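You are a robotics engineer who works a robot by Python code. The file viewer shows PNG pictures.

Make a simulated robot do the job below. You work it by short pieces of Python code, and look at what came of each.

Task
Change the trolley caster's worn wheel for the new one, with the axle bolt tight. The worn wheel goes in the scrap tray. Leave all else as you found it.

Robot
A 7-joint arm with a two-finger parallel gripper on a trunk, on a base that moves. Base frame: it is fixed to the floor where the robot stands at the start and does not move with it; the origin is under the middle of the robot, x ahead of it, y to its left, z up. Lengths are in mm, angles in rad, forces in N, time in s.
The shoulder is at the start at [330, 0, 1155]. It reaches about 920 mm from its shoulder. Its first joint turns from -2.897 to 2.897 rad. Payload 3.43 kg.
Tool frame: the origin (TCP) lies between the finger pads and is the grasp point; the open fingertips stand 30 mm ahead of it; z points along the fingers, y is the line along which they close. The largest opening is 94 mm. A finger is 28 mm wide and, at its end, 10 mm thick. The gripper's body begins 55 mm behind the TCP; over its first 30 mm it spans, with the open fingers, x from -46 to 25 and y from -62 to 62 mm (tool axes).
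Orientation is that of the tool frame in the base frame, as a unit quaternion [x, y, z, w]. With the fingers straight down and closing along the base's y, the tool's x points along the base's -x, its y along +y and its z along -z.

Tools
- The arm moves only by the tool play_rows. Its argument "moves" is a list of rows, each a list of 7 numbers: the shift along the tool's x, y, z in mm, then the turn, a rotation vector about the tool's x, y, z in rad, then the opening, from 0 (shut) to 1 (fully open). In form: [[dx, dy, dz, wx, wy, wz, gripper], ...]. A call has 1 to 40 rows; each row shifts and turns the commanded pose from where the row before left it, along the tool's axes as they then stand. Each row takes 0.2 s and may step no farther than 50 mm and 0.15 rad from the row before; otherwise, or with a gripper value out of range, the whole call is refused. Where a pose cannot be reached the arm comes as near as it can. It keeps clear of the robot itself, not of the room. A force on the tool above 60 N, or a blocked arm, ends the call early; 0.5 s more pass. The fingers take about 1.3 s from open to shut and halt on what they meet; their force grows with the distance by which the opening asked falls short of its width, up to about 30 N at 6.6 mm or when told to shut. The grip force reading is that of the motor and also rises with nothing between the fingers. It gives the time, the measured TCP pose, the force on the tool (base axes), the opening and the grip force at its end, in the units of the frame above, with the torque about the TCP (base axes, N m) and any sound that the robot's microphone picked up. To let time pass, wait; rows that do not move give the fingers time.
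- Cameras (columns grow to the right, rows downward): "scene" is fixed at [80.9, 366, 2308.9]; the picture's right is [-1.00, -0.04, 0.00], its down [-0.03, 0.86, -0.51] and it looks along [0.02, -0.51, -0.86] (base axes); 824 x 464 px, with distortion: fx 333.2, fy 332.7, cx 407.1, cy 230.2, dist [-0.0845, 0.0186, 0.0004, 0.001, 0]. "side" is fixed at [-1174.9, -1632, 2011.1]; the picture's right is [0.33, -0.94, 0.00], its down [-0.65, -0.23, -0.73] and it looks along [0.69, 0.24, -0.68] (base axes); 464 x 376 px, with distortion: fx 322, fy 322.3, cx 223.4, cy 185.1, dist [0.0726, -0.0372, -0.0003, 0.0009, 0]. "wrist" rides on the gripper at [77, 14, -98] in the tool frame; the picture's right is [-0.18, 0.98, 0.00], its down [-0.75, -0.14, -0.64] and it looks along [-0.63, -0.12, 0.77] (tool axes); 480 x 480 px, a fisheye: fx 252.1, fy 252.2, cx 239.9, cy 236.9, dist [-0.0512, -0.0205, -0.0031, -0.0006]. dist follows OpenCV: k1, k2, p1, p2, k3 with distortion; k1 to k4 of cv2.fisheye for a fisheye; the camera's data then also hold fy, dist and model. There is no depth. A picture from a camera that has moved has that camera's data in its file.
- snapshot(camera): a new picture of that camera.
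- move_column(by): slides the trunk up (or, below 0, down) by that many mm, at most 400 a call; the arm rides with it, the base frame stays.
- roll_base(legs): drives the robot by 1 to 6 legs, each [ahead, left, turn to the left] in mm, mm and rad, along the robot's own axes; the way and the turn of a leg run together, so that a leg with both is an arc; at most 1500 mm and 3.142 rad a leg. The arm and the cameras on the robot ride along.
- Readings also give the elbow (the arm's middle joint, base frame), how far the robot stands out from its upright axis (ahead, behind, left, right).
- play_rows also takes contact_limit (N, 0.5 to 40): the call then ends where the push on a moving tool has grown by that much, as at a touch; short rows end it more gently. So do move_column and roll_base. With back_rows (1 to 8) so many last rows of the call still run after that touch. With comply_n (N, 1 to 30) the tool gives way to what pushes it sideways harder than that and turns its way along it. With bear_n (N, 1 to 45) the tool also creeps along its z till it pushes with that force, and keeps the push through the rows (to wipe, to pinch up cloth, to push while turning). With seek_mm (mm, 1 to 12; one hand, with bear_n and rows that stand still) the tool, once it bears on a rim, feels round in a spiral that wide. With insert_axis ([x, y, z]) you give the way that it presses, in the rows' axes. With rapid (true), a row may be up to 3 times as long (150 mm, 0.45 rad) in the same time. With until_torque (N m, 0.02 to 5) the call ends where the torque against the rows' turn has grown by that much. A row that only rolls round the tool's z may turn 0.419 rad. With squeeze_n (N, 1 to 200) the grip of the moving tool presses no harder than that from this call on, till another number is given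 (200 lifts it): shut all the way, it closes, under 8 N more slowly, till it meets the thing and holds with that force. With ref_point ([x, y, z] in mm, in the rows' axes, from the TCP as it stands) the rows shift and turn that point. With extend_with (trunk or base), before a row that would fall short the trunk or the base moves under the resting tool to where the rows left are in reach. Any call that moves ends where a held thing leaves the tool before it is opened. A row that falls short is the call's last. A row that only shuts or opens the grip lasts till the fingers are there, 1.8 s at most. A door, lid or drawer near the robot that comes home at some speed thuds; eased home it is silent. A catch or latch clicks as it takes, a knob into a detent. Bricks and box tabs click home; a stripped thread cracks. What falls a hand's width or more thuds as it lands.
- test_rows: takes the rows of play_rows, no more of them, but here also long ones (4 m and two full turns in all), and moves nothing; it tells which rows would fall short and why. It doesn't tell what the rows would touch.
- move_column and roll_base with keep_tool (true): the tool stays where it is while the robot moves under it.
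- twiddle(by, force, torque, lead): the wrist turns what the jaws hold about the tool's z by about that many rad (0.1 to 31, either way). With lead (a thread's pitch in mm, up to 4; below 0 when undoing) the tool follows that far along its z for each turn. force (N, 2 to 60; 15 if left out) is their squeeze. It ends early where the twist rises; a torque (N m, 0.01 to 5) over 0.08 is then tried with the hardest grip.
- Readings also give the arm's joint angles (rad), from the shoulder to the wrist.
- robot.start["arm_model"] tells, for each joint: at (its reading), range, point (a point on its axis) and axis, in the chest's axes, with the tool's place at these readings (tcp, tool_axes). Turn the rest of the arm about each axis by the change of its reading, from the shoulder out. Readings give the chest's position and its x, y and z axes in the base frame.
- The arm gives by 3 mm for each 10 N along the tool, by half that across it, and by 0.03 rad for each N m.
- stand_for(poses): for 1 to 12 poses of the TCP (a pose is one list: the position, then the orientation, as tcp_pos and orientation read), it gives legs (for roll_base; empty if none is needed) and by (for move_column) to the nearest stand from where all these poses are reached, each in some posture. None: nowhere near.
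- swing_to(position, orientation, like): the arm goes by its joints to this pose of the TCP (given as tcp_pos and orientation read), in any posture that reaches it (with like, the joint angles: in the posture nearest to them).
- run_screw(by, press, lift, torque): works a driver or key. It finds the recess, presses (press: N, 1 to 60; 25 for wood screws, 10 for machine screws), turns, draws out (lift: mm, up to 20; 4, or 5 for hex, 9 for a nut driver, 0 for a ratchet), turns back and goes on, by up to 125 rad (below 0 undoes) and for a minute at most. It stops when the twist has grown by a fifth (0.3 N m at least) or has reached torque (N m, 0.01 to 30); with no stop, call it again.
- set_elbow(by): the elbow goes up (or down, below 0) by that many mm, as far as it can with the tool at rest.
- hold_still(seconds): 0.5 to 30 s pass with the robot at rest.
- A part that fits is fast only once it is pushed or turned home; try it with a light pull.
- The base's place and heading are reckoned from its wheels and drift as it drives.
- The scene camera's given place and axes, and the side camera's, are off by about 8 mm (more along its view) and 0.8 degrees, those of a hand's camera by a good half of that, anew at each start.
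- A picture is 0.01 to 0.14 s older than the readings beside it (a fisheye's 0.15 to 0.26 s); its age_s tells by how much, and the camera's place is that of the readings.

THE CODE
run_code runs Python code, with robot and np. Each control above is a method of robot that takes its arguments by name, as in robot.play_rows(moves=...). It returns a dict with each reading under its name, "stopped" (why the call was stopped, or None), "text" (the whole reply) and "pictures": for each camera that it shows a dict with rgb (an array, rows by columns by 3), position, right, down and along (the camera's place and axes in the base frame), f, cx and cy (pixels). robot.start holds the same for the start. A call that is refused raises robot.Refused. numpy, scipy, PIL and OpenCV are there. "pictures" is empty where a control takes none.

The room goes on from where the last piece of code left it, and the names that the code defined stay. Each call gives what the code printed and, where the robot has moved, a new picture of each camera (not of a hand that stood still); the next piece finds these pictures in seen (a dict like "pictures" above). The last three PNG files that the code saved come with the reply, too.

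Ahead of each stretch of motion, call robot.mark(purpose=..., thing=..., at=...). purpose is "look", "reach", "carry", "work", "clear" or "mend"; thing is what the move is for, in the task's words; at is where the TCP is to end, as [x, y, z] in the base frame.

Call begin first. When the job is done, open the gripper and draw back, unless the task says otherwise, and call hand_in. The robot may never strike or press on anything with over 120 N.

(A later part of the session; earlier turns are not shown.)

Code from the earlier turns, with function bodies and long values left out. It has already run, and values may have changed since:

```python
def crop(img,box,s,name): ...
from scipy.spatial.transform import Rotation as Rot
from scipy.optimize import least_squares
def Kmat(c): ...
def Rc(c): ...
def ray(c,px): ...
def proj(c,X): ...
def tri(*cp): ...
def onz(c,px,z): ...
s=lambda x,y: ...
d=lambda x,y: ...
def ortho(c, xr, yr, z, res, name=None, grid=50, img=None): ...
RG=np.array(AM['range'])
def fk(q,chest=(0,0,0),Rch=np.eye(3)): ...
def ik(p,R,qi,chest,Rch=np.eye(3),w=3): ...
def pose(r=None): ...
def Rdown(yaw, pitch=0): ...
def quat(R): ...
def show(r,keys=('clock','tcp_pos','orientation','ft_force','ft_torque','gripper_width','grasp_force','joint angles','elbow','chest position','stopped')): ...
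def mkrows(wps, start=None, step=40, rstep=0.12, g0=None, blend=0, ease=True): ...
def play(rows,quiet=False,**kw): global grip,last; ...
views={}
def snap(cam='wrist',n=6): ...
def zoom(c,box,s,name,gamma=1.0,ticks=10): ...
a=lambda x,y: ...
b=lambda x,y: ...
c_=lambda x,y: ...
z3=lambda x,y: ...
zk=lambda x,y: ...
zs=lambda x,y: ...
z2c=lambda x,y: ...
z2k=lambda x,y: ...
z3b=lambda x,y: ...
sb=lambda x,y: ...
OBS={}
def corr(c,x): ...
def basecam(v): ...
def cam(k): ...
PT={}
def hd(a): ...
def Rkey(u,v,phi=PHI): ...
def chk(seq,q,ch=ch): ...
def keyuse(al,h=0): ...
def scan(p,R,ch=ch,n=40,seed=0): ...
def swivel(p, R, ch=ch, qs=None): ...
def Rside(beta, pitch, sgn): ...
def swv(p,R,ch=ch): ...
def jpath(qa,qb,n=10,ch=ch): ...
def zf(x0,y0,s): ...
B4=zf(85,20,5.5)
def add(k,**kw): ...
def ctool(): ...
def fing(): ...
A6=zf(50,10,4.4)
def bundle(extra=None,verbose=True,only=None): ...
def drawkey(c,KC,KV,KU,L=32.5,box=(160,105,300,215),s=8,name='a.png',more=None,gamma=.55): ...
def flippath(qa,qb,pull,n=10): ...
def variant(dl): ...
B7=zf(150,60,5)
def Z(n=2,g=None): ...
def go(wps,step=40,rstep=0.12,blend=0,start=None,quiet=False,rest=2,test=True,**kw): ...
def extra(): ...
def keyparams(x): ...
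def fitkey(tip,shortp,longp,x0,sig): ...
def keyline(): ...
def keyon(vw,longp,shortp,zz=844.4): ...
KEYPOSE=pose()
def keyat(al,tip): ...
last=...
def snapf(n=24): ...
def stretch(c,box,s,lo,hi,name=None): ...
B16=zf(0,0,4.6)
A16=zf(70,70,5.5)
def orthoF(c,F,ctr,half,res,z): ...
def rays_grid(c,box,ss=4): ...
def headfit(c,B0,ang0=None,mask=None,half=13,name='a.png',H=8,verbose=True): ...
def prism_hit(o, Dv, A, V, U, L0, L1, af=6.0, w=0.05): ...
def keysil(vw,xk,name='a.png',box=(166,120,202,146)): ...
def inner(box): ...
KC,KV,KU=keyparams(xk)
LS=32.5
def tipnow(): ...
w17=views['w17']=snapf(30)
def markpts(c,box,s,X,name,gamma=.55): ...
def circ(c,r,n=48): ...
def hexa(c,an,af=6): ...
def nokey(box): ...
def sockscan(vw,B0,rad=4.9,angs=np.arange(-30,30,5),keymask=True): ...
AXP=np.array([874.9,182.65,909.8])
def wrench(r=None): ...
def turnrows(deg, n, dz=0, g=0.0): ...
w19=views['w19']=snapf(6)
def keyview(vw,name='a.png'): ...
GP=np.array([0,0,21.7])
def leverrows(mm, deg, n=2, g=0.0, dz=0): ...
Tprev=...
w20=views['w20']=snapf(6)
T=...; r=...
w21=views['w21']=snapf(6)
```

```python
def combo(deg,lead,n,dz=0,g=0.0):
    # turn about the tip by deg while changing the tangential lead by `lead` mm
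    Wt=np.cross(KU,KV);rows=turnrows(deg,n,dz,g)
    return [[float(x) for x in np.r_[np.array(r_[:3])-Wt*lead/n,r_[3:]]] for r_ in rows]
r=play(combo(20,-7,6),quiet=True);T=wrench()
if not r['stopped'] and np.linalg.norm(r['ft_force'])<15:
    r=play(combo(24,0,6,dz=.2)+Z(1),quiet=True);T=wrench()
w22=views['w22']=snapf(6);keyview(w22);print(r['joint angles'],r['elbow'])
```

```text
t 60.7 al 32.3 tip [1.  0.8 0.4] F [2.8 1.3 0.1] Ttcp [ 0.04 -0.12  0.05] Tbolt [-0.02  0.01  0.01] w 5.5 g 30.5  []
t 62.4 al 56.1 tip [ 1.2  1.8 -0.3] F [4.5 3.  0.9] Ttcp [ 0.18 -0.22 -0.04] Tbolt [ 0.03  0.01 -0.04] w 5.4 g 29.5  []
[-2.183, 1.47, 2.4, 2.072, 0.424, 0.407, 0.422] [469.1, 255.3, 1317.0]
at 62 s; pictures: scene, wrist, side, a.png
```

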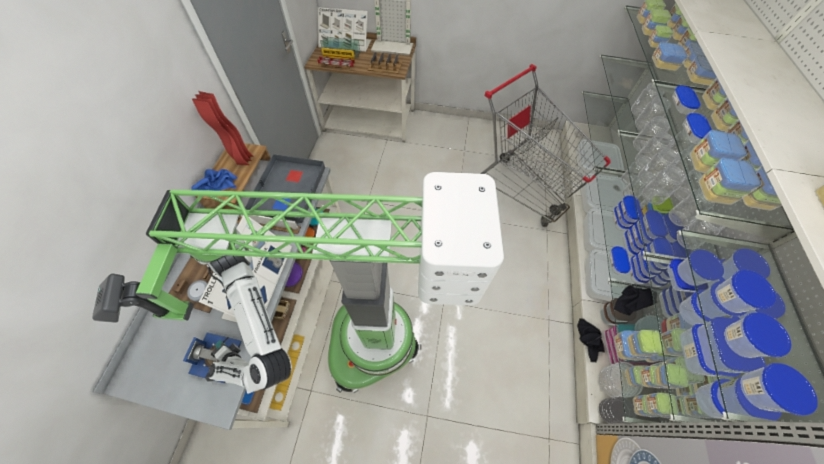

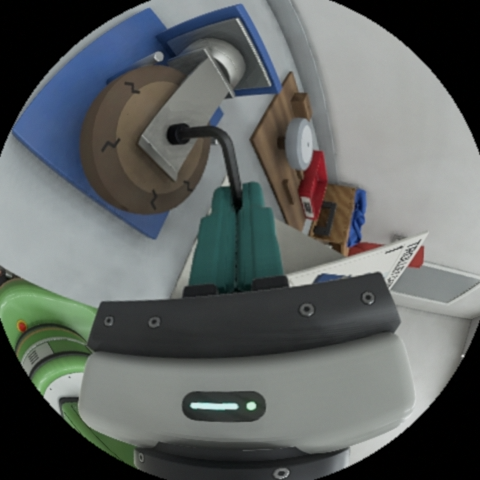

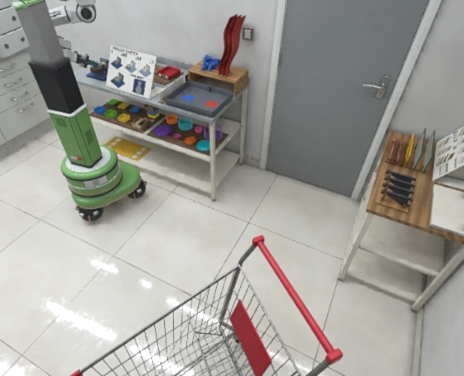

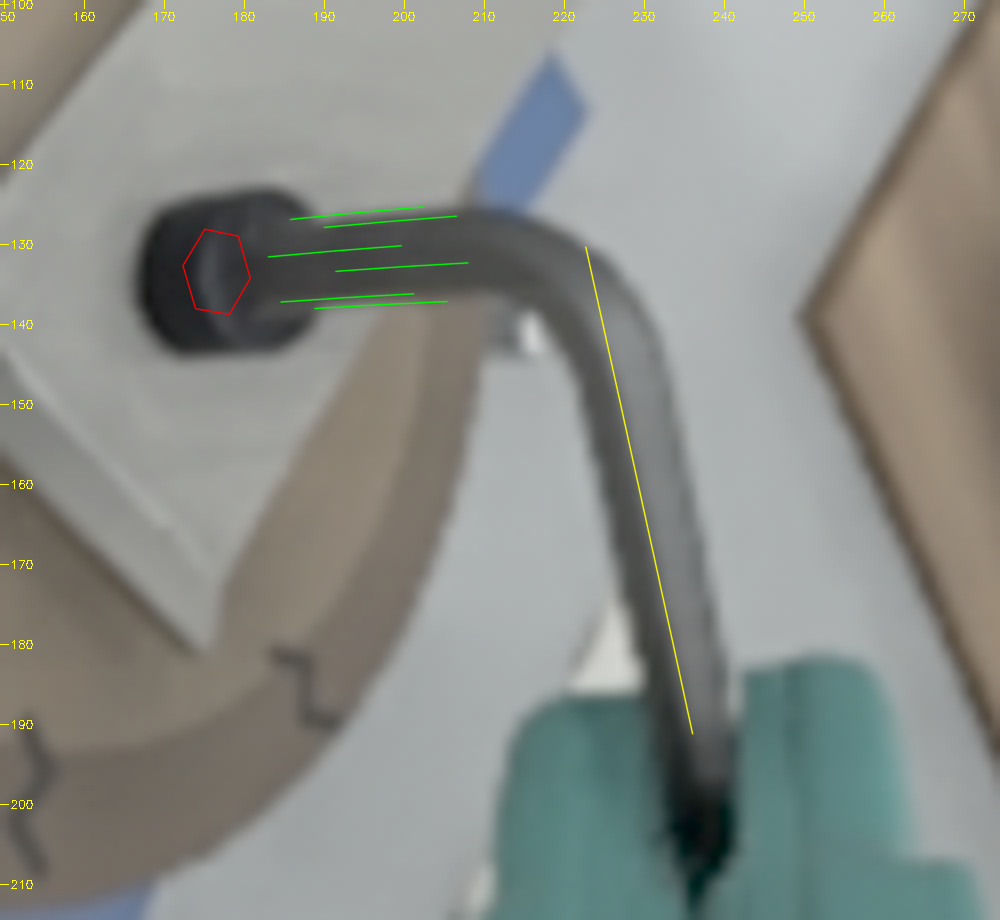

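```python
robot.mark(purpose='carry',thing='hex key back to its rests',at=[1031,-221,863])
rows=[[float(x) for x in np.r_[KU*a_-KV*b_,0,0,0,0]] for a_,b_ in [(1.2,1.5),(0,3),(0,4),(0,8),(0,10),(0,5)]]
r=play(rows+Z(2),quiet=True,squeeze_n=20);wrench()
w23=views['w23']=snapf(12);keyview(w23)
def segd(P,A,Bp):
    d_=Bp-A;t=np.clip((P-A)@d_/(d_@d_),0,1);return np.linalg.norm(P-(A+t[...,None]*d_),axis=-1)
TL,BL,TR,BR=[PT[k].copy() for k in('cardTL','cardBL','cardTR','cardBR')];TR=TR+[-3,0,5]
CARD=np.array([(1-s_)*((1-t)*BL+t*TL)+s_*((1-t)*BR+t*TR) for s_ in np.linspace(0,1,30) for t in np.linspace(0,1,22)])
def clear(q,ch):
    p,R,pp=fk(q,ch)
    caps=[(pp[1],pp[3],62),(pp[3],pp[5],58),(pp[5],pp[6],68),(pp[6],p-55*R[:,2],55),(p+R@[77,14,-98],p+R@[40,10,-110],28),(p-55*R[:,2],p+30*R[:,2],30)]
    return [round(float(segd(CARD,A,B_).min()-r_)) for A,B_,r_ in caps]
def sim(path,every=2):
    q=np.array(last['joint angles']);ch=np.array(last['chest position'])
    for i,(p,R) in enumerate(path):
        q,e=ik(p,R,q,ch);pp=fk(q,ch)[2]
        if i%every==0 or i==len(path)-1: print(i,p.round(),q.round(2),round(e,1),'elb',pp[3].round(),'wr',pp[5].round(),clear(q,ch))
    return q
p,R=pose();pg,Rg=KEYPOSE
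def slerp(Ra,Rb,t): return Ra@Rot.from_rotvec(t*Rot.from_matrix(Ra.T@Rb).as_rotvec()).as_matrix()
wps=[(np.array([880,185,1010.]),slerp(R,Rg,.15)),(np.array([1030,120,1000.]),slerp(R,Rg,.5)),(np.array([1070,-110,965.]),slerp(R,Rg,.85)),(pg+[3,0,55],Rg),(pg+[0,0,15],Rg)]
rows=mkrows(wps,step=35,rstep=.11,blend=2);print(len(rows),robot.test_rows(moves=rows)['text']);sim(mkrows.path);
```

```text
t 64.1 al 56.1 tip [ 0.  -0.  30.6] F [ 0.3 -0.4 -0.3] Ttcp [-0.01 -0.02  0.  ] Tbolt [ 0.01 -0.03  0.01] w 5.5 g 18.4  []
22 every row is in reach
0 [841. 158. 989.] [-2.14  1.58  2.36  2.16  0.39  0.36  0.38] 0.0 elb [ 482.  271. 1360.] wr [ 698.  257. 1097.] [313, 244, 171, 118, 209, 94]
2 [ 879.  172. 1002.] [-1.91  1.73  2.37  2.2   0.39  0.19  0.33] 0.0 elb [ 563.  303. 1415.] wr [ 754.  264. 1137.] [313, 235, 168, 126, 209, 116]
4 [ 923.  166. 1007.] [-1.61  1.87  2.45  2.22  0.34  0.    0.29] 0.0 elb [ 672.  308. 1464.] wr [ 817.  245. 1163.] [313, 202, 145, 117, 188, 128]
6 [ 970.  146. 1004.] [-1.25  1.97  2.57  2.2   0.15 -0.15  0.34] 0.0 elb [ 793.  274. 1499.] wr [ 882.  207. 1179.] [313, 159, 109, 104, 161, 128]
8 [1011.  118. 1000.] [-1.14  1.92  2.57  1.96 -1.27 -0.14  1.82] 1.0 elb [ 830.  262. 1481.] wr [ 940.  155. 1188.] [313, 121, 80, 88, 144, 119]
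10 [1037.   70.  992.] [-0.98  1.88  2.46  1.97 -1.16 -0.44  1.69] 0.0 elb [ 881.  233. 1467.] wr [ 981.   84. 1189.] [305, 89, 54, 67, 131, 109]
12 [1050.    7.  983.] [-0.76  1.83  2.42  1.97 -1.16 -0.68  1.6 ] 0.0 elb [ 944.  177. 1452.] wr [1006.   -5. 1183.] [287, 83, 53, 66, 135, 113]
14 [1060.  -59.  972.] [-0.51  1.78  2.41  1.88 -1.25 -0.87  1.62] 0.0 elb [ 995.  102. 1432.] wr [1026.  -97. 1171.] [267, 103, 80, 93, 163, 139]
16 [1060. -122.  957.] [-0.29  1.7   2.4   1.75 -1.35 -1.03  1.66] 0.0 elb [1024.   25. 1404.] wr [1033. -185. 1150.] [248, 111, 94, 108, 179, 157]
18 [1048. -178.  932.] [-0.09  1.6   2.4   1.6  -1.42 -1.16  1.71] 0.0 elb [1033.  -49. 1367.] wr [1024. -264. 1117.] [224, 105, 94, 112, 185, 168]
20 [1033. -220.  895.] [ 0.07  1.48  2.41  1.43 -1.46 -1.24  1.77] 0.0 elb [1026. -106. 1323.] wr [1010. -320. 1073.] [194, 96, 88, 119, 194, 180]
21 [1031. -220.  878.] [ 0.08  1.45  2.42  1.39 -1.45 -1.22  1.77] 0.0 elb [1023. -110. 1310.] wr [1009. -320. 1056.] [184, 93, 89, 126, 201, 188]
at 64 s; pictures: scene, wrist, side, a.png
```

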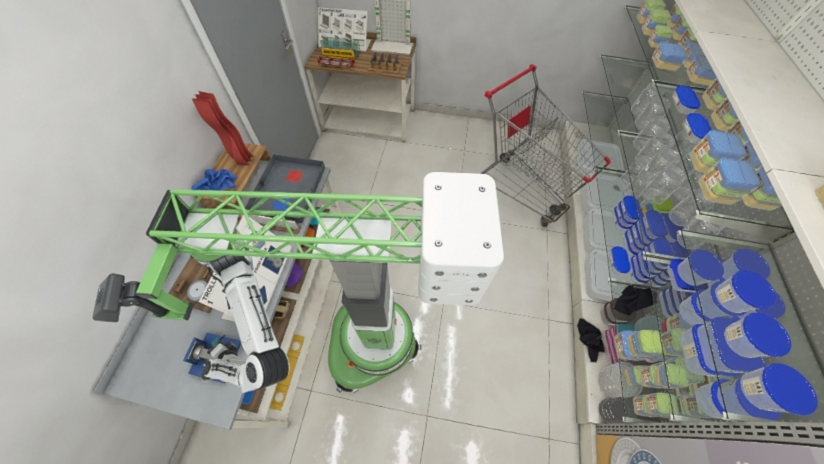

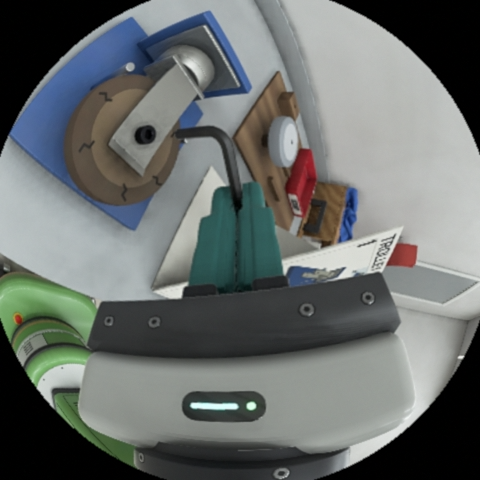

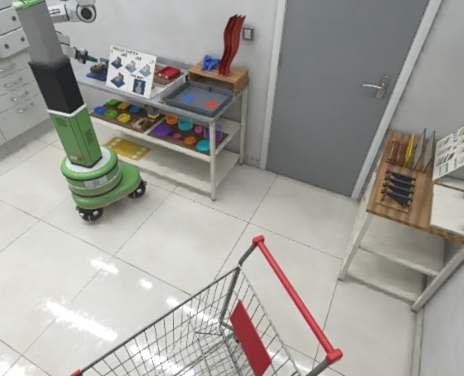

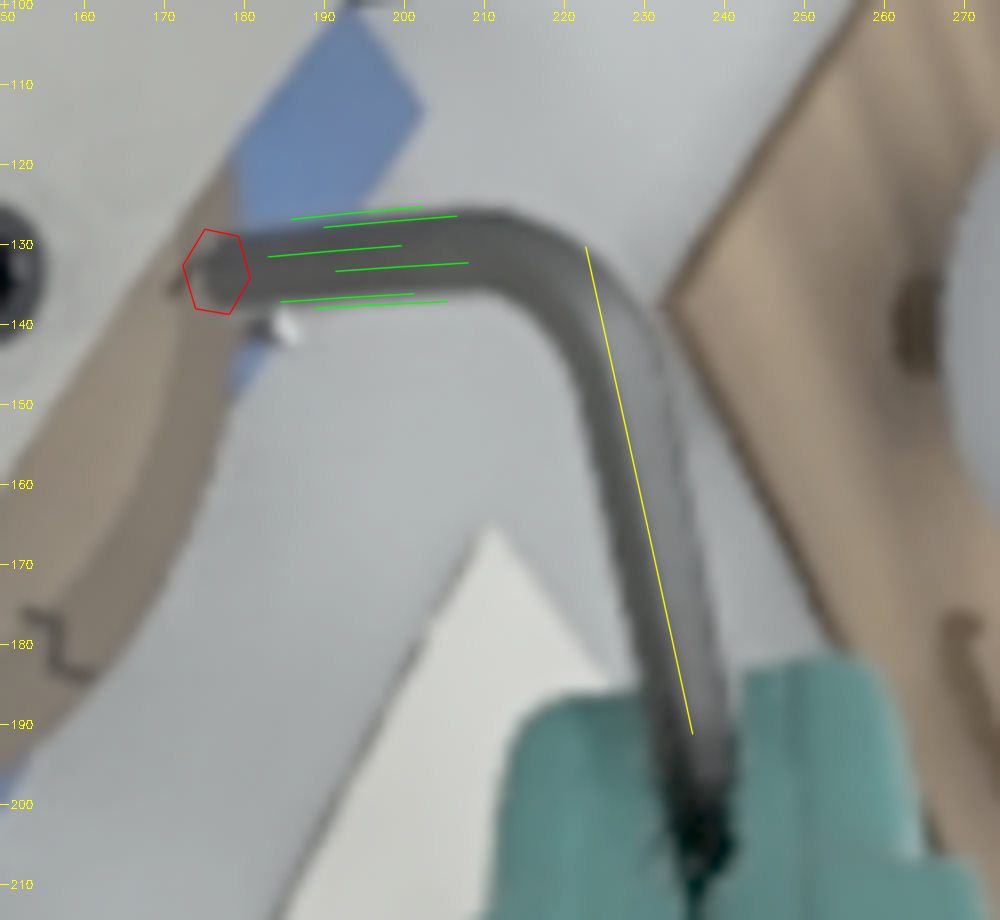

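```python
def Rku(al,tilt): return Rkey(hd(al),hd(al+90),np.radians(tilt))
def sim(path,every=2,q2max=1.55):
    q=np.array(last['joint angles']);ch=np.array(last['chest position'])
    for i,(p,R) in enumerate(path):
        qi=q.copy()
        def f(x):
            a_,b_,_=fk(x,ch);return np.r_[a_-p,300*Rot.from_matrix(b_@R.T).as_rotvec(),3*(x-qi),30*max(0,x[1]-q2max),.6*(x[1]-1.3)]
        r=least_squares(f,np.clip(qi,RG[:,0]+1e-3,RG[:,1]-1e-3),bounds=(RG[:,0],RG[:,1]));q=r.x;e=np.linalg.norm(r.fun[:6]);pp=fk(q,ch)[2]
        if i%every==0 or i==len(path)-1: print(i,p.round(),q.round(2),round(e,1),'elb',pp[3].round(),'wr',pp[5].round(),clear(q,ch))
    return q
pg2=pg+[0,0,0]
wps=[(np.array([890,185,1005.]),Rku(38,-35)),(np.array([1035,120,1000.]),Rku(12,-8)),(np.array([1070,-110,965.]),Rku(-8,18)),(pg+[3,0,55],Rg),(pg+[0,0,12],Rg)]
rows=mkrows(wps,step=35,rstep=.11,blend=2);t=robot.test_rows(moves=rows)['text'];print(len(rows),t);q=sim(mkrows.path)
```

```text
24 every row is in reach
0 [837. 156. 986.] [-2.17  1.56  2.36  2.18  0.51  0.37  0.26] 0.0 elb [ 474.  266. 1353.] wr [ 697.  256. 1095.] [313, 243, 170, 116, 208, 91]
2 [861. 169. 994.] [-2.14  1.56  2.29  2.28  1.2   0.42 -0.39] 0.1 elb [ 485.  272. 1355.] wr [ 748.  270. 1132.] [313, 242, 173, 126, 211, 107]
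4 [ 888.  176. 1001.] [-2.04  1.55  2.22  2.3   1.5   0.58 -0.68] 0.0 elb [ 519.  288. 1353.] wr [ 805.  271. 1163.] [313, 229, 168, 130, 207, 121]
6 [ 925.  168. 1003.] [-1.88  1.55  2.18  2.29  1.68  0.71 -0.86] 0.0 elb [ 577.  307. 1354.] wr [ 870.  250. 1183.] [313, 201, 145, 122, 188, 129]
8 [ 972.  148. 1002.] [-1.67  1.55  2.15  2.26  1.8   0.84 -0.98] 0.0 elb [ 654.  316. 1355.] wr [ 940.  210. 1195.] [313, 170, 119, 111, 172, 135]
10 [1014.  120.  999.] [-1.46  1.55  2.14  2.22  1.87  0.96 -1.07] 0.0 elb [ 733.  309. 1355.] wr [1000.  157. 1200.] [303, 150, 104, 106, 166, 132]
12 [1040.   73.  993.] [-1.26  1.53  2.15  2.21  1.97  1.09 -1.19] 0.0 elb [ 803.  287. 1348.] wr [1035.   83. 1197.] [282, 127, 86, 94, 158, 124]
14 [1052.    8.  983.] [-1.05  1.49  2.17  2.21  2.07  1.23 -1.34] 0.0 elb [ 871.  248. 1332.] wr [1049.   -8. 1187.] [250, 113, 81, 92, 160, 125]
16 [1061.  -58.  972.] [-0.81  1.45  2.17  2.17  2.09  1.37 -1.45] 0.0 elb [ 936.  187. 1316.] wr [1056. -101. 1173.] [212, 117, 100, 112, 179, 147]
18 [1060. -122.  956.] [-0.57  1.39  2.17  2.08  2.08  1.5  -1.53] 0.0 elb [ 981.  114. 1296.] wr [1050. -189. 1150.] [175, 119, 106, 119, 189, 161]
20 [1047. -180.  931.] [-0.36  1.32  2.18  1.97  2.06  1.59 -1.61] 0.0 elb [1003.   40. 1270.] wr [1030. -266. 1116.] [144, 106, 99, 116, 189, 170]
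22 [1033. -220.  892.] [-0.19  1.23  2.2   1.82  2.07  1.62 -1.64] 0.0 elb [1003.  -22. 1239.] wr [1010. -320. 1070.] [119, 86, 88, 120, 195, 182]
23 [1031. -220.  875.] [-0.17  1.21  2.22  1.78  2.09  1.59 -1.64] 0.0 elb [1000.  -26. 1230.] wr [1009. -320. 1053.] [110, 80, 90, 127, 203, 189]
at 64 s; pictures: scene, wrist, side
```

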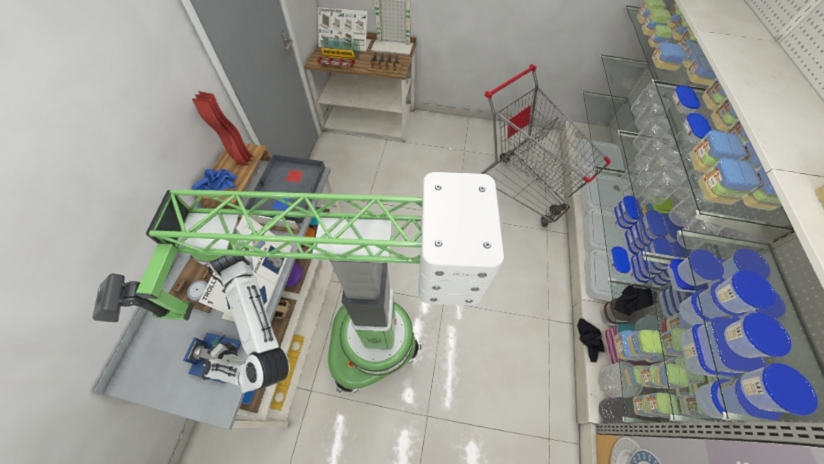

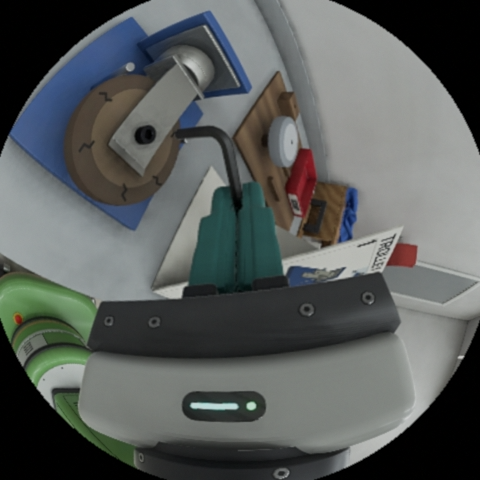

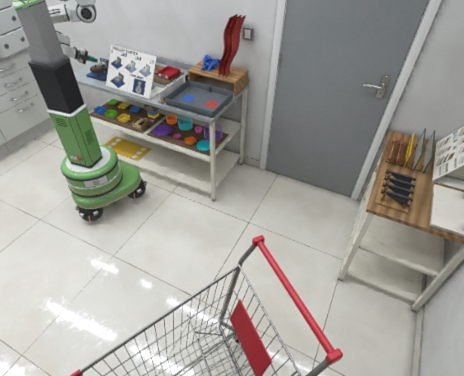

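```python
robot.mark(purpose='carry',thing='hex key back to its rests',at=[float(x) for x in pg.round()])
r=play(rows)
if not r['stopped']:
    r=go([(pg+[0,0,-1.5],Rg,0.0)],step=2.5,rest=0,contact_limit=3)
    w24=views['w24']=snapf(6);keyview(w24)
```

```text
clock: 70.7
tcp_pos: [1029.4, -220.1, 873.2]
orientation: [0.959, -0.111, 0.032, -0.257]
ft_force: [0.0, 0.1, -0.3]
ft_torque: [-0.01, 0.0, 0.04]
gripper_width: 5.5
grasp_force: 18.5
joint angles: [-0.192, 1.171, 2.19, 1.785, 2.128, 1.639, -1.618]
elbow: [993.0, -20.2, 1216.8]
joints allow a turn about the tool's z of: [4.712, -1.745]
trunk travel left (down, up): [-578.0, 32.0]
robot x, y, heading: [328.7, -59.6, 0.005]
stands out: [784.0, 450.0, 317.0, 325.0]
chest position: [660.7, -55.6, 1380.0]
chest axes: [[1.0, 0.0081, -0.0002], [-0.0081, 1.0, 0.0], [0.0002, 0.0, 1.0]]
clock: 72.1
tcp_pos: [1033.0, -220.0, 862.9]
orientation: [0.959, -0.111, 0.027, -0.258]
ft_force: [-0.4, 0.1, -0.1]
ft_torque: [0.02, -0.05, -0.01]
gripper_width: 5.5
grasp_force: 18.6
joint angles: [-0.183, 1.159, 2.196, 1.749, 2.129, 1.62, -1.6]
elbow: [992.2, -19.6, 1210.1]
joints allow a turn about the tool's z of: [4.712, -1.92]
trunk travel left (down, up): [-578.0, 32.0]
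robot x, y, heading: [328.7, -59.6, 0.005]
stands out: [787.0, 450.0, 317.0, 325.0]
chest position: [660.7, -55.6, 1380.0]
chest axes: [[1.0, 0.0082, -0.0002], [-0.0082, 1.0, 0.0], [0.0002, 0.0, 1.0]]
at 72 s; pictures: scene, wrist, side, a.png
```

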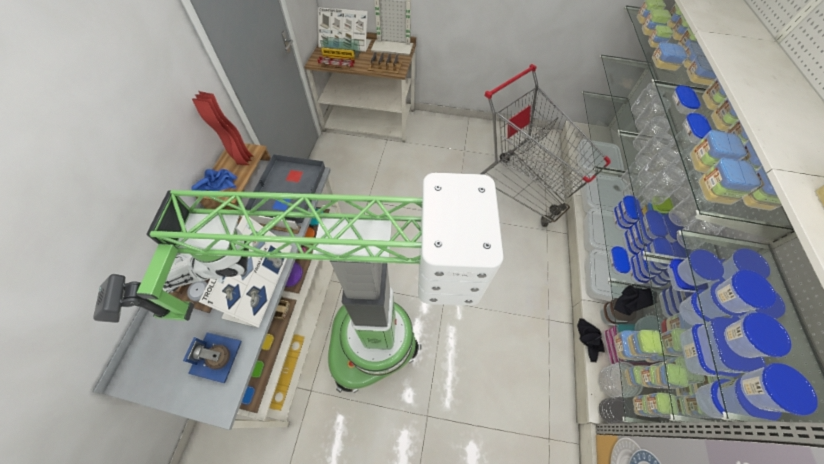

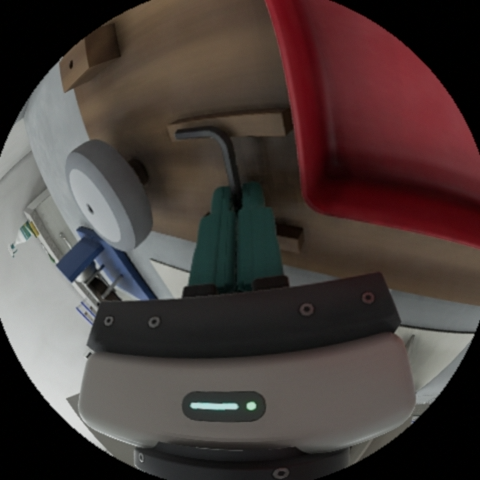

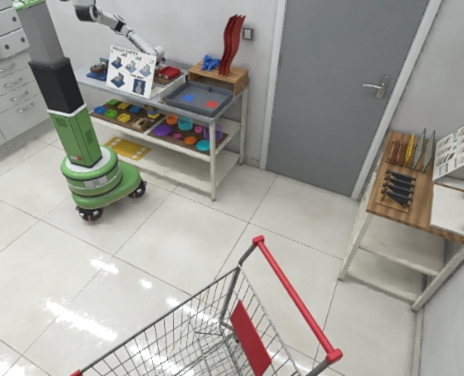

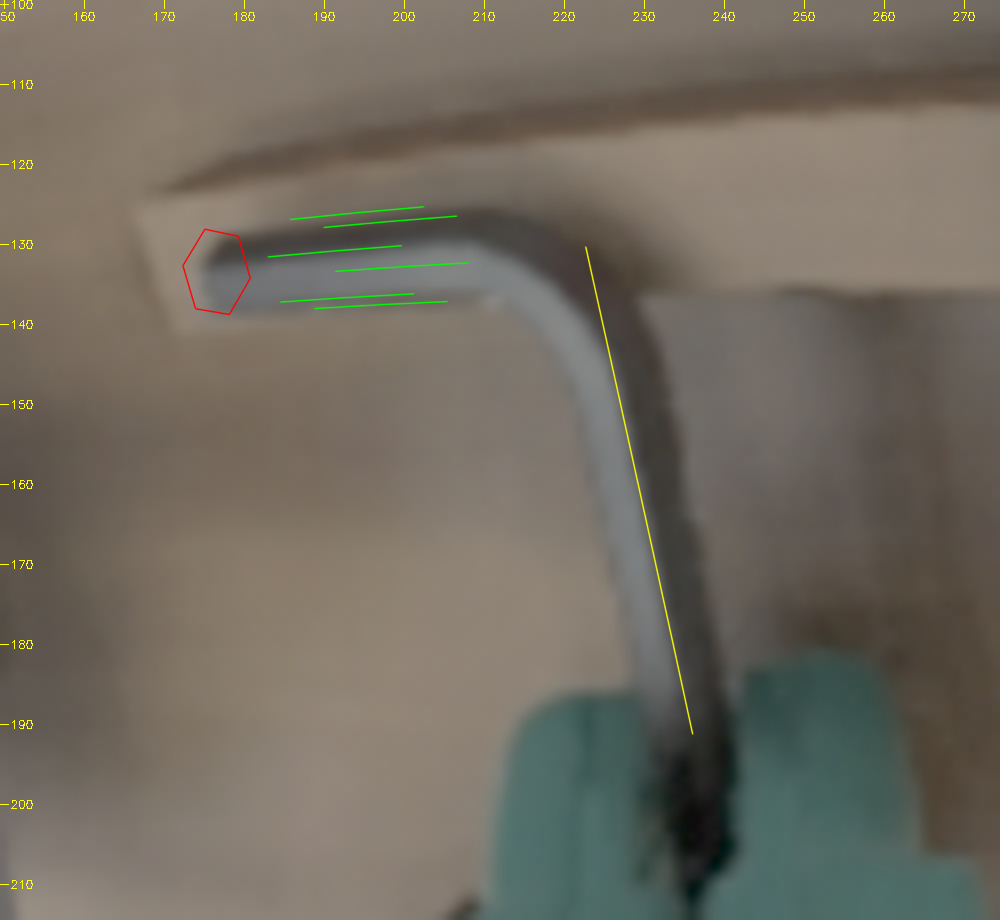

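```python
zoom(w23,(55,40,215,215),6,'a.png',gamma=.7)
zoom(w17,(60,15,220,215),5.5,'b.png',gamma=.7);
```

```text
at 72 s; pictures: a.png, b.png
```

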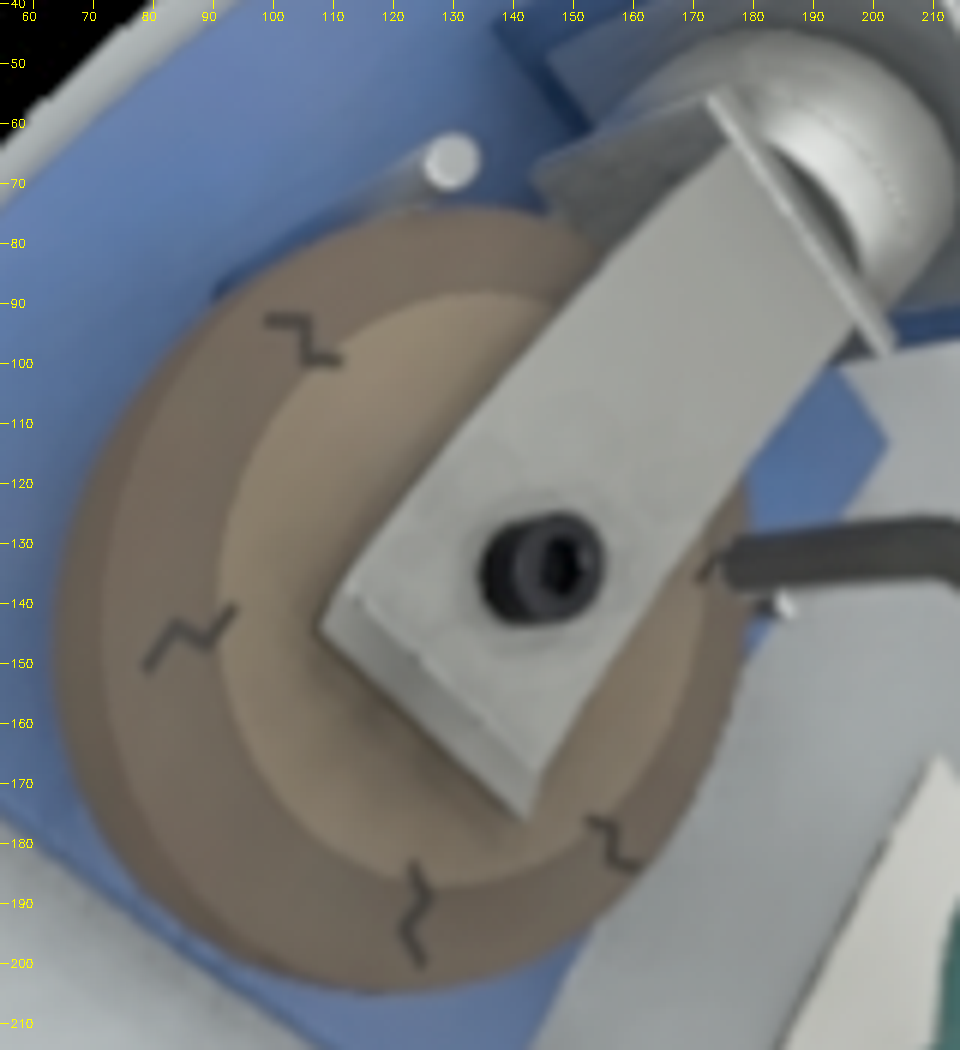

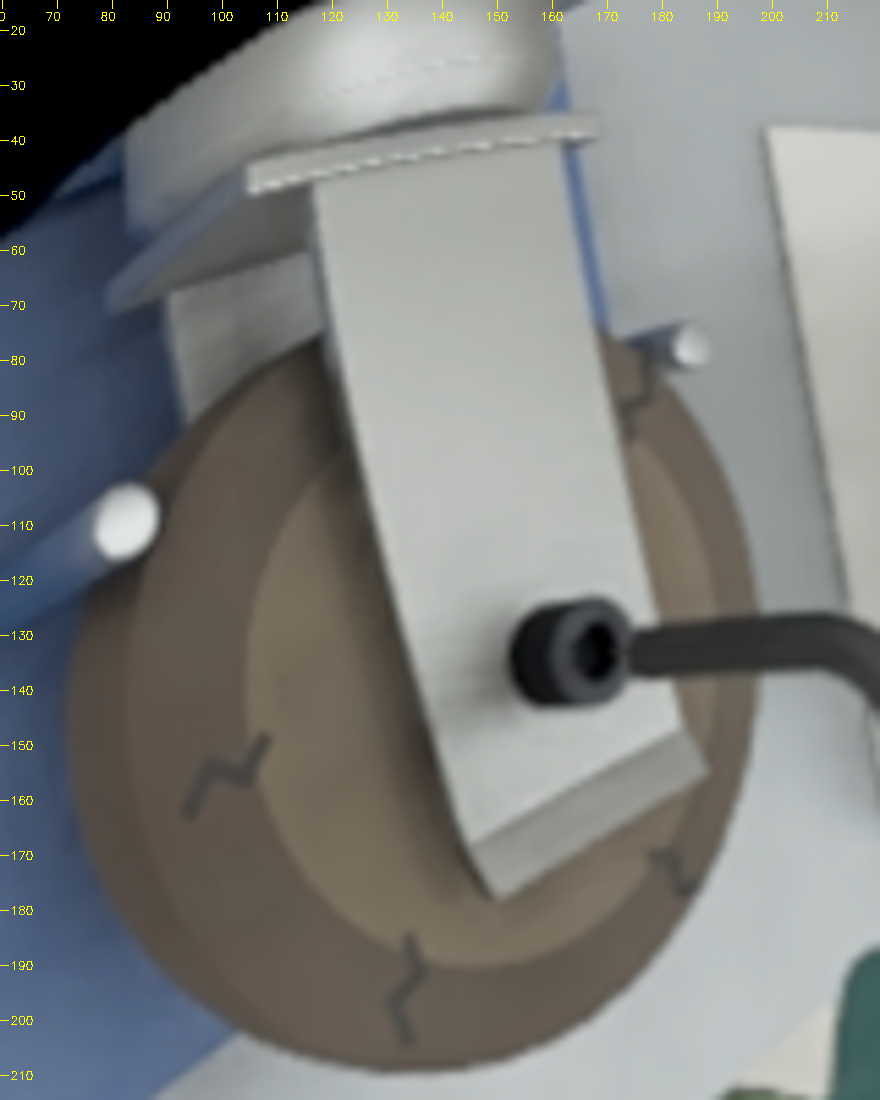

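```python
A23=zf(55,40,6);B17=zf(60,15,5.5)
add('lipL',w23=A23(320,629),w17=B17(497,901),w16=A16(222,590),w2=a(574,317));add('lipR',w23=A23(526,821),w17=B17(710,770),w16=A16(431,527),w2=a(371,362))
add('legL',w23=A23(347,580),w17=B17(469,848));add('legR',w23=A23(543,772),w17=B17(683,727))
add('pinL',w23=A23(452,161),w17=B17(126,520));add('pinR',w17=B17(690,344));add('bolt',w23=A23(563,563),w17=(167.6,133.0))
add('cr1',w23=A23(178,627),w17=B17(211,764),w2=a(722,399));add('cr2',w23=A23(404,933),w17=B17(393,1000),w16=A16(122,668));add('cr3',w23=A23(612,860),w17=B17(680,888),w16=A16(398,638))
add('crown',w23=A23(707,96),w17=B17(247,192),w16=B16(450,281));add('crownB',w23=A23(530,180),w17=B17(112,312),w16=B16(357,360))
add('lowleg',w17=B17(168,295),w16=B16(386,356))
bundle(extra,only=['bolt','pinL','pinR','legL','legR','lipL','lipR','cr1','cr2','cr3','crown','crownB','lowleg','hole','bore','plateFL','plateFR','plateBL'])
FA=np.degrees(np.arctan2(*(PT['plateFL']-PT['plateFR'])[1::-1]))-90;print(FA,np.degrees(np.arctan2(*(PT['pinL']-PT['pinR'])[1::-1]))-90,np.degrees(np.arctan2(*(PT['plateBL']-PT['plateFL'])[1::-1])))
fx=hd(-7.8);fy=hd(82.2)
for k in ['pinL','pinR','legL','legR','lipL','lipR','cr1','cr2','cr3','crown','crownB','lowleg','plateFL','plateFR']: e=PT[k]-PT['bolt'];print(k,round(e@fx,1),round(e@fy,1),round(PT[k][2],1))
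```

```text
he [-0.169 -1.462 -4.253] [-0.043  0.288 -0.247] cost 617.3962969125495
w1 [ 2.7  0.2 -1.2] [-0.17  0.01  0.26]
w10 [-0.1 -0.1  0.1] [0.01 0.   0.04]
w16 [0.4 0.1 0. ] [-0.1   0.09  0.09]
w17 [-0.1  0.1 -0.1] [0.01 0.   0.01]
w2 [1.3 0.1 0. ] [-0.09  0.04  0.1 ]
w23 [-0.3 -0.2 -0.1] [ 0.05 -0.13 -0.13]
w3 [0.6 1.  0.2] [-0.09  0.43  0.69]
w4 [-0.3 -1.2  0.9] [ 0.12  0.05 -0.01]
w6 [-0.5  0.1  0.2] [ 0.09  0.13 -0.  ]
w7 [-0.2 -1.2  1.4] [-0.27  0.21  0.07]
w8 [ 0.3  0.  -0.2] [ 0.01 -0.08 -0.03]
bolt [875.  184.2 916.1] {'w2': 0.4, 'w1': 0.3, 'S': 0.3, 'D': 0.3, 'w4': 0.5, 'w6': 0.3, 'w16': 0.1, 'w23': 0.5, 'w17': 0.3}
pinR [902.2 137.7 900.4] {'w2': 0.7, 'S': 0.2, 'w4': 0.3, 'w6': 0.4, 'w16': 0.3, 'w17': 0.2}
pinL [914.  221.3 901.3] {'w2': 0.1, 'w1': 0.6, 'S': 0.3, 'w16': 0.2, 'w23': 0.2, 'w17': 0.2}
legR [857.1 169.  908.5] {'w2': 0.7, 'w1': 0.7, 'S': 0.5, 'w16': 0.2, 'w23': 0.1, 'w17': 0.2}
legL [862.1 204.  908.7] {'w2': 0.3, 'w1': 0.3, 'S': 0.3, 'w16': 0.3, 'w23': 0.3, 'w17': 0.3}
plateFR [821.  101.8 839. ] {'w2': 0.2, 'w1': 0.2, 'S': 0.4, 'w4': 0.0}
plateFL [843.6 277.5 839.2] {'w2': 0.1, 'w1': 0.3, 'S': 0.0, 'D': 0.5, 'w16': 0.2}
plateBL [1009.8  254.3  838.9] {'w2': 0.1, 'w1': 0.2, 'S': 0.3, 'w4': 0.1, 'w6': 0.2}
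bore [1070.2 -101.5  886.7] {'w3': 0.1, 'S': 0.3, 'w4': 0.2, 'w6': 0.3, 'w7': 0.1, 'w16': 0.3}
hole [1193.2 -125.8  858.7] {'w3': 0.3, 'S': 0.2, 'w4': 0.1, 'w6': 0.2, 'w7': 0.2, 'w10': 0.1, 'w8': 0.1}
lipL [855.7 205.  911.1] {'w23': 0.2, 'w17': 0.2, 'w16': 0.5, 'w2': 0.4}
lipR [850.9 169.2 910.6] {'w23': 0.7, 'w17': 0.3, 'w16': 0.2, 'w2': 0.1}
cr1 [870.9 194.5 834.1] {'w23': 1.6, 'w17': 0.5, 'w2': 36.8}
cr2 [828.  178.7 835.2] {'w23': 43.8, 'w17': 12.9, 'w16': 8.3}
cr3 [841.1 180.8 913.8] {'w23': 29.1, 'w17': 2.8, 'w16': 2.6}
crown [943.6 200.5 908.3] {'w23': 0.2, 'w17': 0.2, 'w16': 0.5}
crownB [943.7 199.1 868.9] {'w23': 0.3, 'w17': 0.4, 'w16': 0.2}
lowleg [940.1 196.9 879.3] {'w17': 0.5, 'w16': 0.7}
-7.321492187870561 -8.011134401362085 -7.960434863989864
pinL 33.6 42.0 901.3
pinR 33.3 -42.3 900.4
legL -15.5 17.8 908.7
legR -15.7 -17.5 908.5
lipL -22.0 18.0 911.1
lipR -21.8 -18.1 910.6
cr1 -5.5 9.6 834.1
cr2 -45.8 -11.8 835.2
cr3 -33.1 -8.0 913.8
crown 65.8 25.4 908.3
crownB 66.1 24.0 868.9
lowleg 62.7 21.4 879.3
plateFL -43.8 88.2 839.2
plateFR -42.3 -89.0 839.0
at 72 s; pictures: none, as the robot has not moved
```

```python
for k in('cr1','cr2','cr3'): OBS.pop(k);PT.pop(k)
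bundle(extra,only=['bolt','pinL','pinR','legL','legR','lipL','lipR','crown','crownB','lowleg','hole','bore'])
def circfit(obs,x0,fixc=None,fixr=None):
    def f(x):
        r=[]
        for vw,ps in obs.items():
            c=cam(vw)
            for p in ps:
                X=onz(c,p,x[2]);r.append(np.hypot(*(X[:2]-x[:2]))-x[3])
        if fixc is not None: r+=list((x[:2]-fixc[:2])*3)
        if fixr: r.append((x[3]-fixr)*3)
        return np.array(r)
    r=least_squares(f,x0);print(r.x.round(1),'rms',r.fun.std().round(2));return r.x
Bc=PT['bolt']
print('worn hub');circfit({'w23':[A23(219,600),A23(250,440),A23(340,335),A23(480,291),A23(250,760),A23(330,850),A23(440,886),A23(570,850),A23(670,720),A23(700,600)],
 'w17':[B17(246,680),B17(275,530),B17(335,455),B17(275,820),B17(370,935),B17(480,968),B17(600,920),B17(690,790),B17(712,640),B17(680,510)],
 'w2':[a(305,415),a(692,400),a(500,245),a(370,285),a(630,290),a(360,535)]},[875,184,900,36],Bc)
print('worn top rim');circfit({'w23':[A23(103,640),A23(125,500),A23(200,350),A23(130,800),A23(200,910)],'w17':[B17(127,690),B17(140,570),B17(200,455),B17(140,820),B17(200,960)]},[875,184,898,49],Bc)
print('worn outline near');circfit({'w23':[A23(53,640),A23(85,470),A23(160,340),A23(75,800),A23(150,915)],'w17':[B17(68,720),B17(82,600),B17(85,850),B17(150,975)]},[875,184,880,50],Bc)
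print('worn outline far');circfit({'w23':[A23(752,580),A23(735,710),A23(660,860),A23(560,950)],'w17':[B17(760,620),B17(735,490),B17(670,385),B17(745,780),B17(660,940),B17(560,1030)]},[875,184,900,50],Bc)
Nc=PT['bore']
print('new hub');circfit({'w3':[z3(130,345),z3(425,345),z3(278,208),z3(275,484)],'w6':[A6(72,720),A6(95,683),A6(290,980),A6(270,1009),A6(215,805),A6(130,890)],'w7':[B7(93,740),B7(210,626),B7(130,860)]},[1070,-101,886,36],Nc)
print('new top rim');circfit({'w6':[A6(95,607),A6(180,680),A6(260,790),A6(325,905),A6(355,1000)],'w4':[B4(150,574),B4(250,620),B4(340,740),B4(392,920)]},[1070,-101,884,49],Nc)
print('new low outline');circfit({'w6':[A6(195,554),A6(290,610),A6(385,745),A6(428,880)],'w4':[B4(250,534),B4(350,580),B4(430,700),B4(468,840)]},[1070,-101,862,49],Nc)
circfit({'w3':[z3(85,335),z3(482,330),z3(290,152),z3(280,525)]},[1070,-101,875,50],Nc,50);
```

```text
he [-0.09  -1.594 -4.104] [-0.067  0.269 -0.296] cost 61.434355045600036
w1 [ 2.5  0.1 -1.4] [-0.12 -0.    0.21]
w10 [-0.  -0.1  0.1] [0.01 0.   0.04]
w16 [0.2 0.1 0.1] [-0.08  0.01  0.08]
w17 [-0.   0.1 -0.1] [ 0.01 -0.   -0.02]
w2 [ 0.7 -0.5 -0.4] [ 0.05 -0.12  0.07]
w23 [-0.2 -0.2  0.1] [-0.02  0.01 -0.05]
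w3 [0.5 1.  0.2] [-0.06  0.38  0.67]
w4 [-0.4 -1.2  0.9] [ 0.1   0.03 -0.04]
w6 [-0.5  0.1  0.2] [ 0.07  0.11 -0.02]
w7 [-0.2 -1.2  1.3] [-0.27  0.2   0.04]
w8 [ 0.4  0.1 -0.2] [ 0.01 -0.08 -0.03]
bolt [875.  184.1 915.9] {'w2': 0.4, 'w1': 0.3, 'S': 0.3, 'D': 0.4, 'w4': 0.5, 'w6': 0.3, 'w16': 0.1, 'w23': 0.3, 'w17': 0.2}
pinR [902.2 137.7 900.3] {'w2': 0.7, 'S': 0.2, 'w4': 0.3, 'w6': 0.4, 'w16': 0.3, 'w17': 0.2}
pinL [914.  221.1 900.8] {'w2': 0.1, 'w1': 0.7, 'S': 0.3, 'w16': 0.3, 'w23': 0.2, 'w17': 0.2}
legR [857.  168.8 908.3] {'w2': 0.7, 'w1': 0.6, 'S': 0.5, 'w16': 0.2, 'w23': 0.3, 'w17': 0.1}
legL [862.  203.8 908.4] {'w2': 0.3, 'w1': 0.3, 'S': 0.3, 'w16': 0.2, 'w23': 0.3, 'w17': 0.3}
bore [1070.2 -101.5  886.6] {'w3': 0.1, 'S': 0.3, 'w4': 0.2, 'w6': 0.3, 'w7': 0.1, 'w16': 0.3}
hole [1193.2 -125.8  858.6] {'w3': 0.3, 'S': 0.2, 'w4': 0.1, 'w6': 0.2, 'w7': 0.2, 'w10': 0.1, 'w8': 0.1}
lipL [855.6 204.8 910.9] {'w23': 0.2, 'w17': 0.3, 'w16': 0.4, 'w2': 0.5}
lipR [850.8 169.1 910.4] {'w23': 0.4, 'w17': 0.2, 'w16': 0.2, 'w2': 0.2}
crown [943.7 200.2 907.7] {'w23': 0.3, 'w17': 0.1, 'w16': 0.5}
crownB [943.9 198.6 868. ] {'w23': 0.2, 'w17': 0.4, 'w16': 0.2}
lowleg [940.  197.1 879.6] {'w17': 0.5, 'w16': 0.6}
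worn hub
[874.8 184.  900.3  35.8] rms 0.44
worn top rim
[874.8 184.  898.7  49. ] rms 0.5
worn outline near
[874.9 184.  888.4  52. ] rms 0.23
worn outline far
[875.  183.9 898.1  47.8] rms 0.57
new hub
[1070.2 -101.6  885.1   36.7] rms 1.11
new top rim
[1070.1 -101.5  881.9   50.5] rms 0.44
new low outline
[1070.4 -101.4  859.1   47.7] rms 0.54
[1070.2 -101.4  879.    50. ] rms 0.24
at 72 s; pictures: none, as the robot has not moved
```

```python
p,R=pose()
robot.mark(purpose='clear',thing='hex key',at=[float(x) for x in (p-30*R[:,2]).round()])
r=play([[0,0,0,0,0,0,.13],[0,0,-2,0,0,0,.14],[0,0,-8,0,0,0,.15],[0,0,-15,0,0,0,.2]]+Z(1,.2),quiet=True);print(r['tcp_pos'],r['ft_force'],r['gripper_width'])
w25=views['w25']=snapf(6);zoom(w25,(150,80,330,240),5.5,'a.png',gamma=.6)
BOLT=np.array([875.0,183.8,916.0])
Rt=Rku(30,0);pt=np.array([BOLT[0],BOLT[1],941.4])
wps=[(np.array([1055,-190,955.]),Rku(-8,20),.26),(np.array([1045,110,1000.]),Rku(15,0),.26),(np.array([900,180,995.]),Rt,.26),(pt+[0,0,25],Rt,.26)]
rows=mkrows(wps,step=45,rstep=.13,blend=1.6)+Z(2,.26);t=robot.test_rows(moves=rows)['text'];print(len(rows),t);q=sim(mkrows.path,3)
```

```text
[1029.8, -232.2, 885.9] [0.1, 0.0, 0.3] 18.6
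17 every row is in reach
0 [1036. -222.  903.] [-0.24  1.22  2.14  1.86  2.09  1.65 -1.62] 0.0 elb [ 999.   -4. 1232.] wr [1017. -314. 1085.] [110, 89, 93, 120, 194, 180]
3 [1053. -128.  963.] [-0.64  1.33  2.1   2.12  2.08  1.55 -1.57] 0.0 elb [ 966.  130. 1274.] wr [1047. -184. 1161.] [161, 111, 102, 115, 183, 153]
6 [1049.   -4.  983.] [-1.04  1.41  2.11  2.22  2.08  1.39 -1.43] 0.0 elb [ 873.  240. 1302.] wr [1048.  -31. 1186.] [230, 106, 83, 92, 161, 124]
9 [1022.  106.  997.] [-1.37  1.47  2.09  2.23  2.    1.25 -1.25] 0.0 elb [ 767.  297. 1324.] wr [1023.  102. 1202.] [282, 130, 88, 95, 158, 124]
12 [924. 167. 990.] [-1.69  1.5   2.2   2.37  2.1   1.2  -1.27] 0.0 elb [ 645.  314. 1332.] wr [ 924.  167. 1195.] [311, 132, 93, 101, 147, 127]
14 [875. 184. 966.] [-1.83  1.48  2.31  2.38  2.21  1.16 -1.24] 0.0 elb [ 592.  306. 1322.] wr [ 875.  184. 1171.] [311, 136, 106, 111, 155, 135]
at 74 s; pictures: scene, wrist, side, a.png
```

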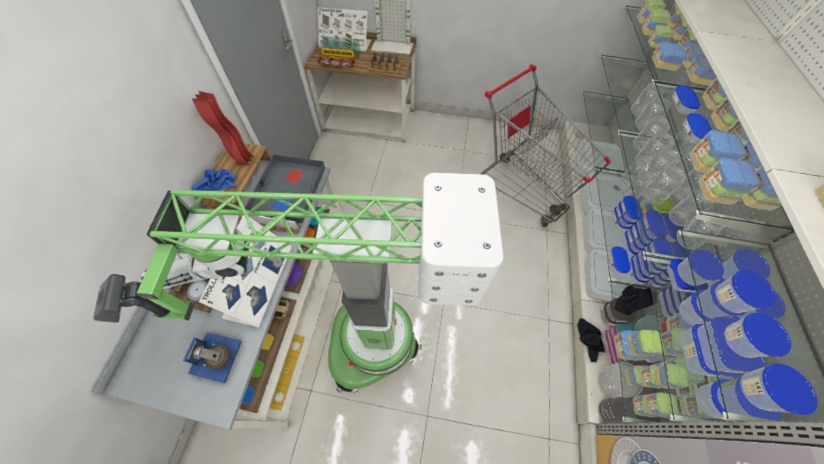

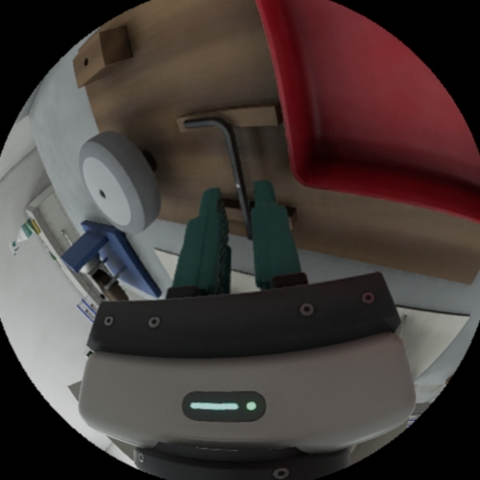

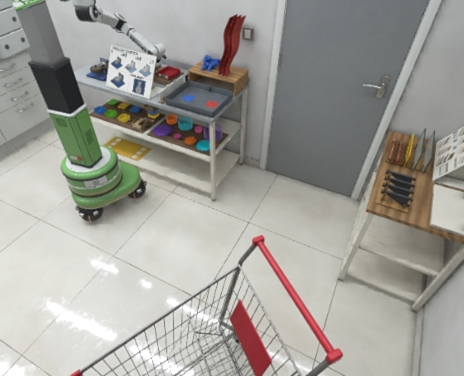

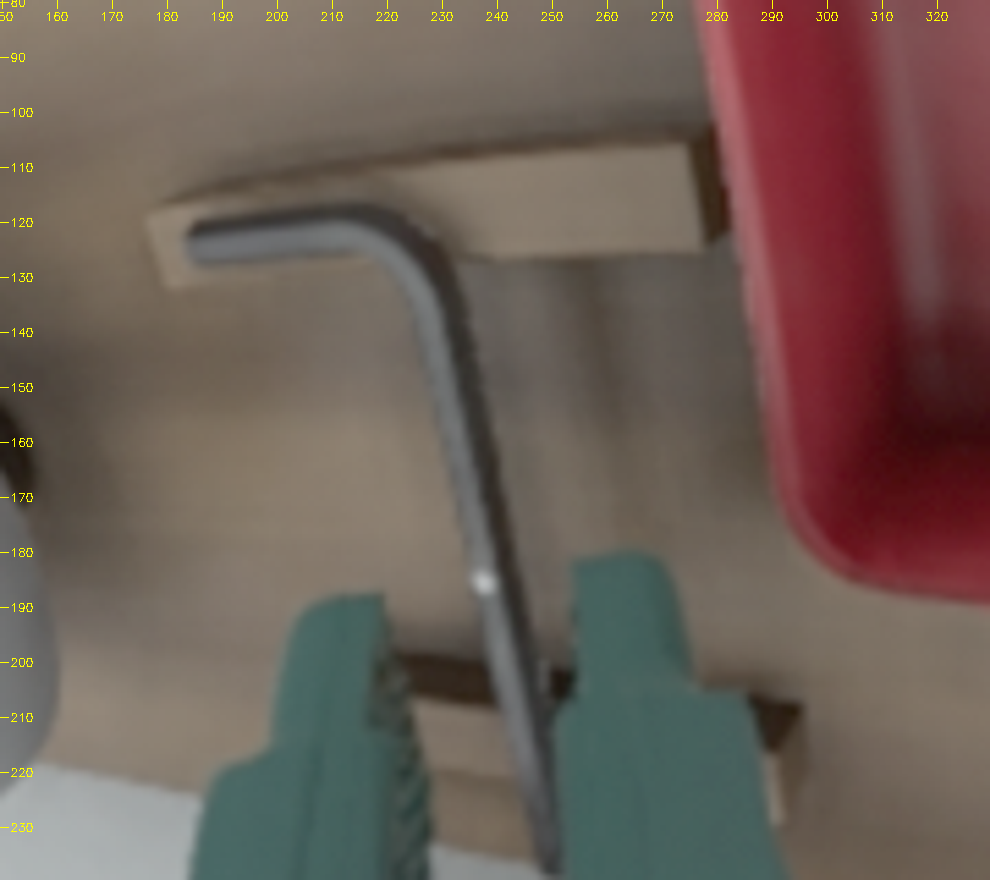

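```python
robot.mark(purpose='reach',thing='axle bolt',at=[float(x) for x in pt.round()])
r=play(rows)
w26=views['w26']=snapf(16)
markpts(cam('w26'),(195,140,285,230),11,[(circ(BOLT,6.5),(0,255,0)),(circ(BOLT-[0,0,7.7],6.5),(0,160,0)),(np.array([PT[k] for k in('legL','legR','lipR','lipL','legL')]),(255,0,0))],'a.png');
```

```text
clock: 77.5
tcp_pos: [873.5, 182.3, 969.1]
orientation: [0.966, 0.259, 0.0, -0.001]
ft_force: [0.0, -1.1, 0.5]
mean force: [-0.39, 0.29, 0.26]
ft_torque: [-0.01, -0.02, 0.0]
gripper_width: 23.9
grasp_force: 0.1
joint angles: [-1.859, 1.438, 2.285, 2.391, 2.218, 1.218, -1.216]
elbow: [582.1, 301.3, 1308.5]
joints allow a turn about the tool's z of: [1.222, -2.443]
trunk travel left (down, up): [-578.0, 32.0]
robot x, y, heading: [328.7, -59.6, 0.005]
stands out: [645.0, 450.0, 438.0, 312.0]
chest position: [660.9, -55.4, 1381.2]
chest axes: [[1.0, 0.0082, -0.0001], [-0.0082, 1.0, -0.0001], [0.0001, 0.0001, 1.0]]
at 78 s; pictures: scene, wrist, side, a.png
```

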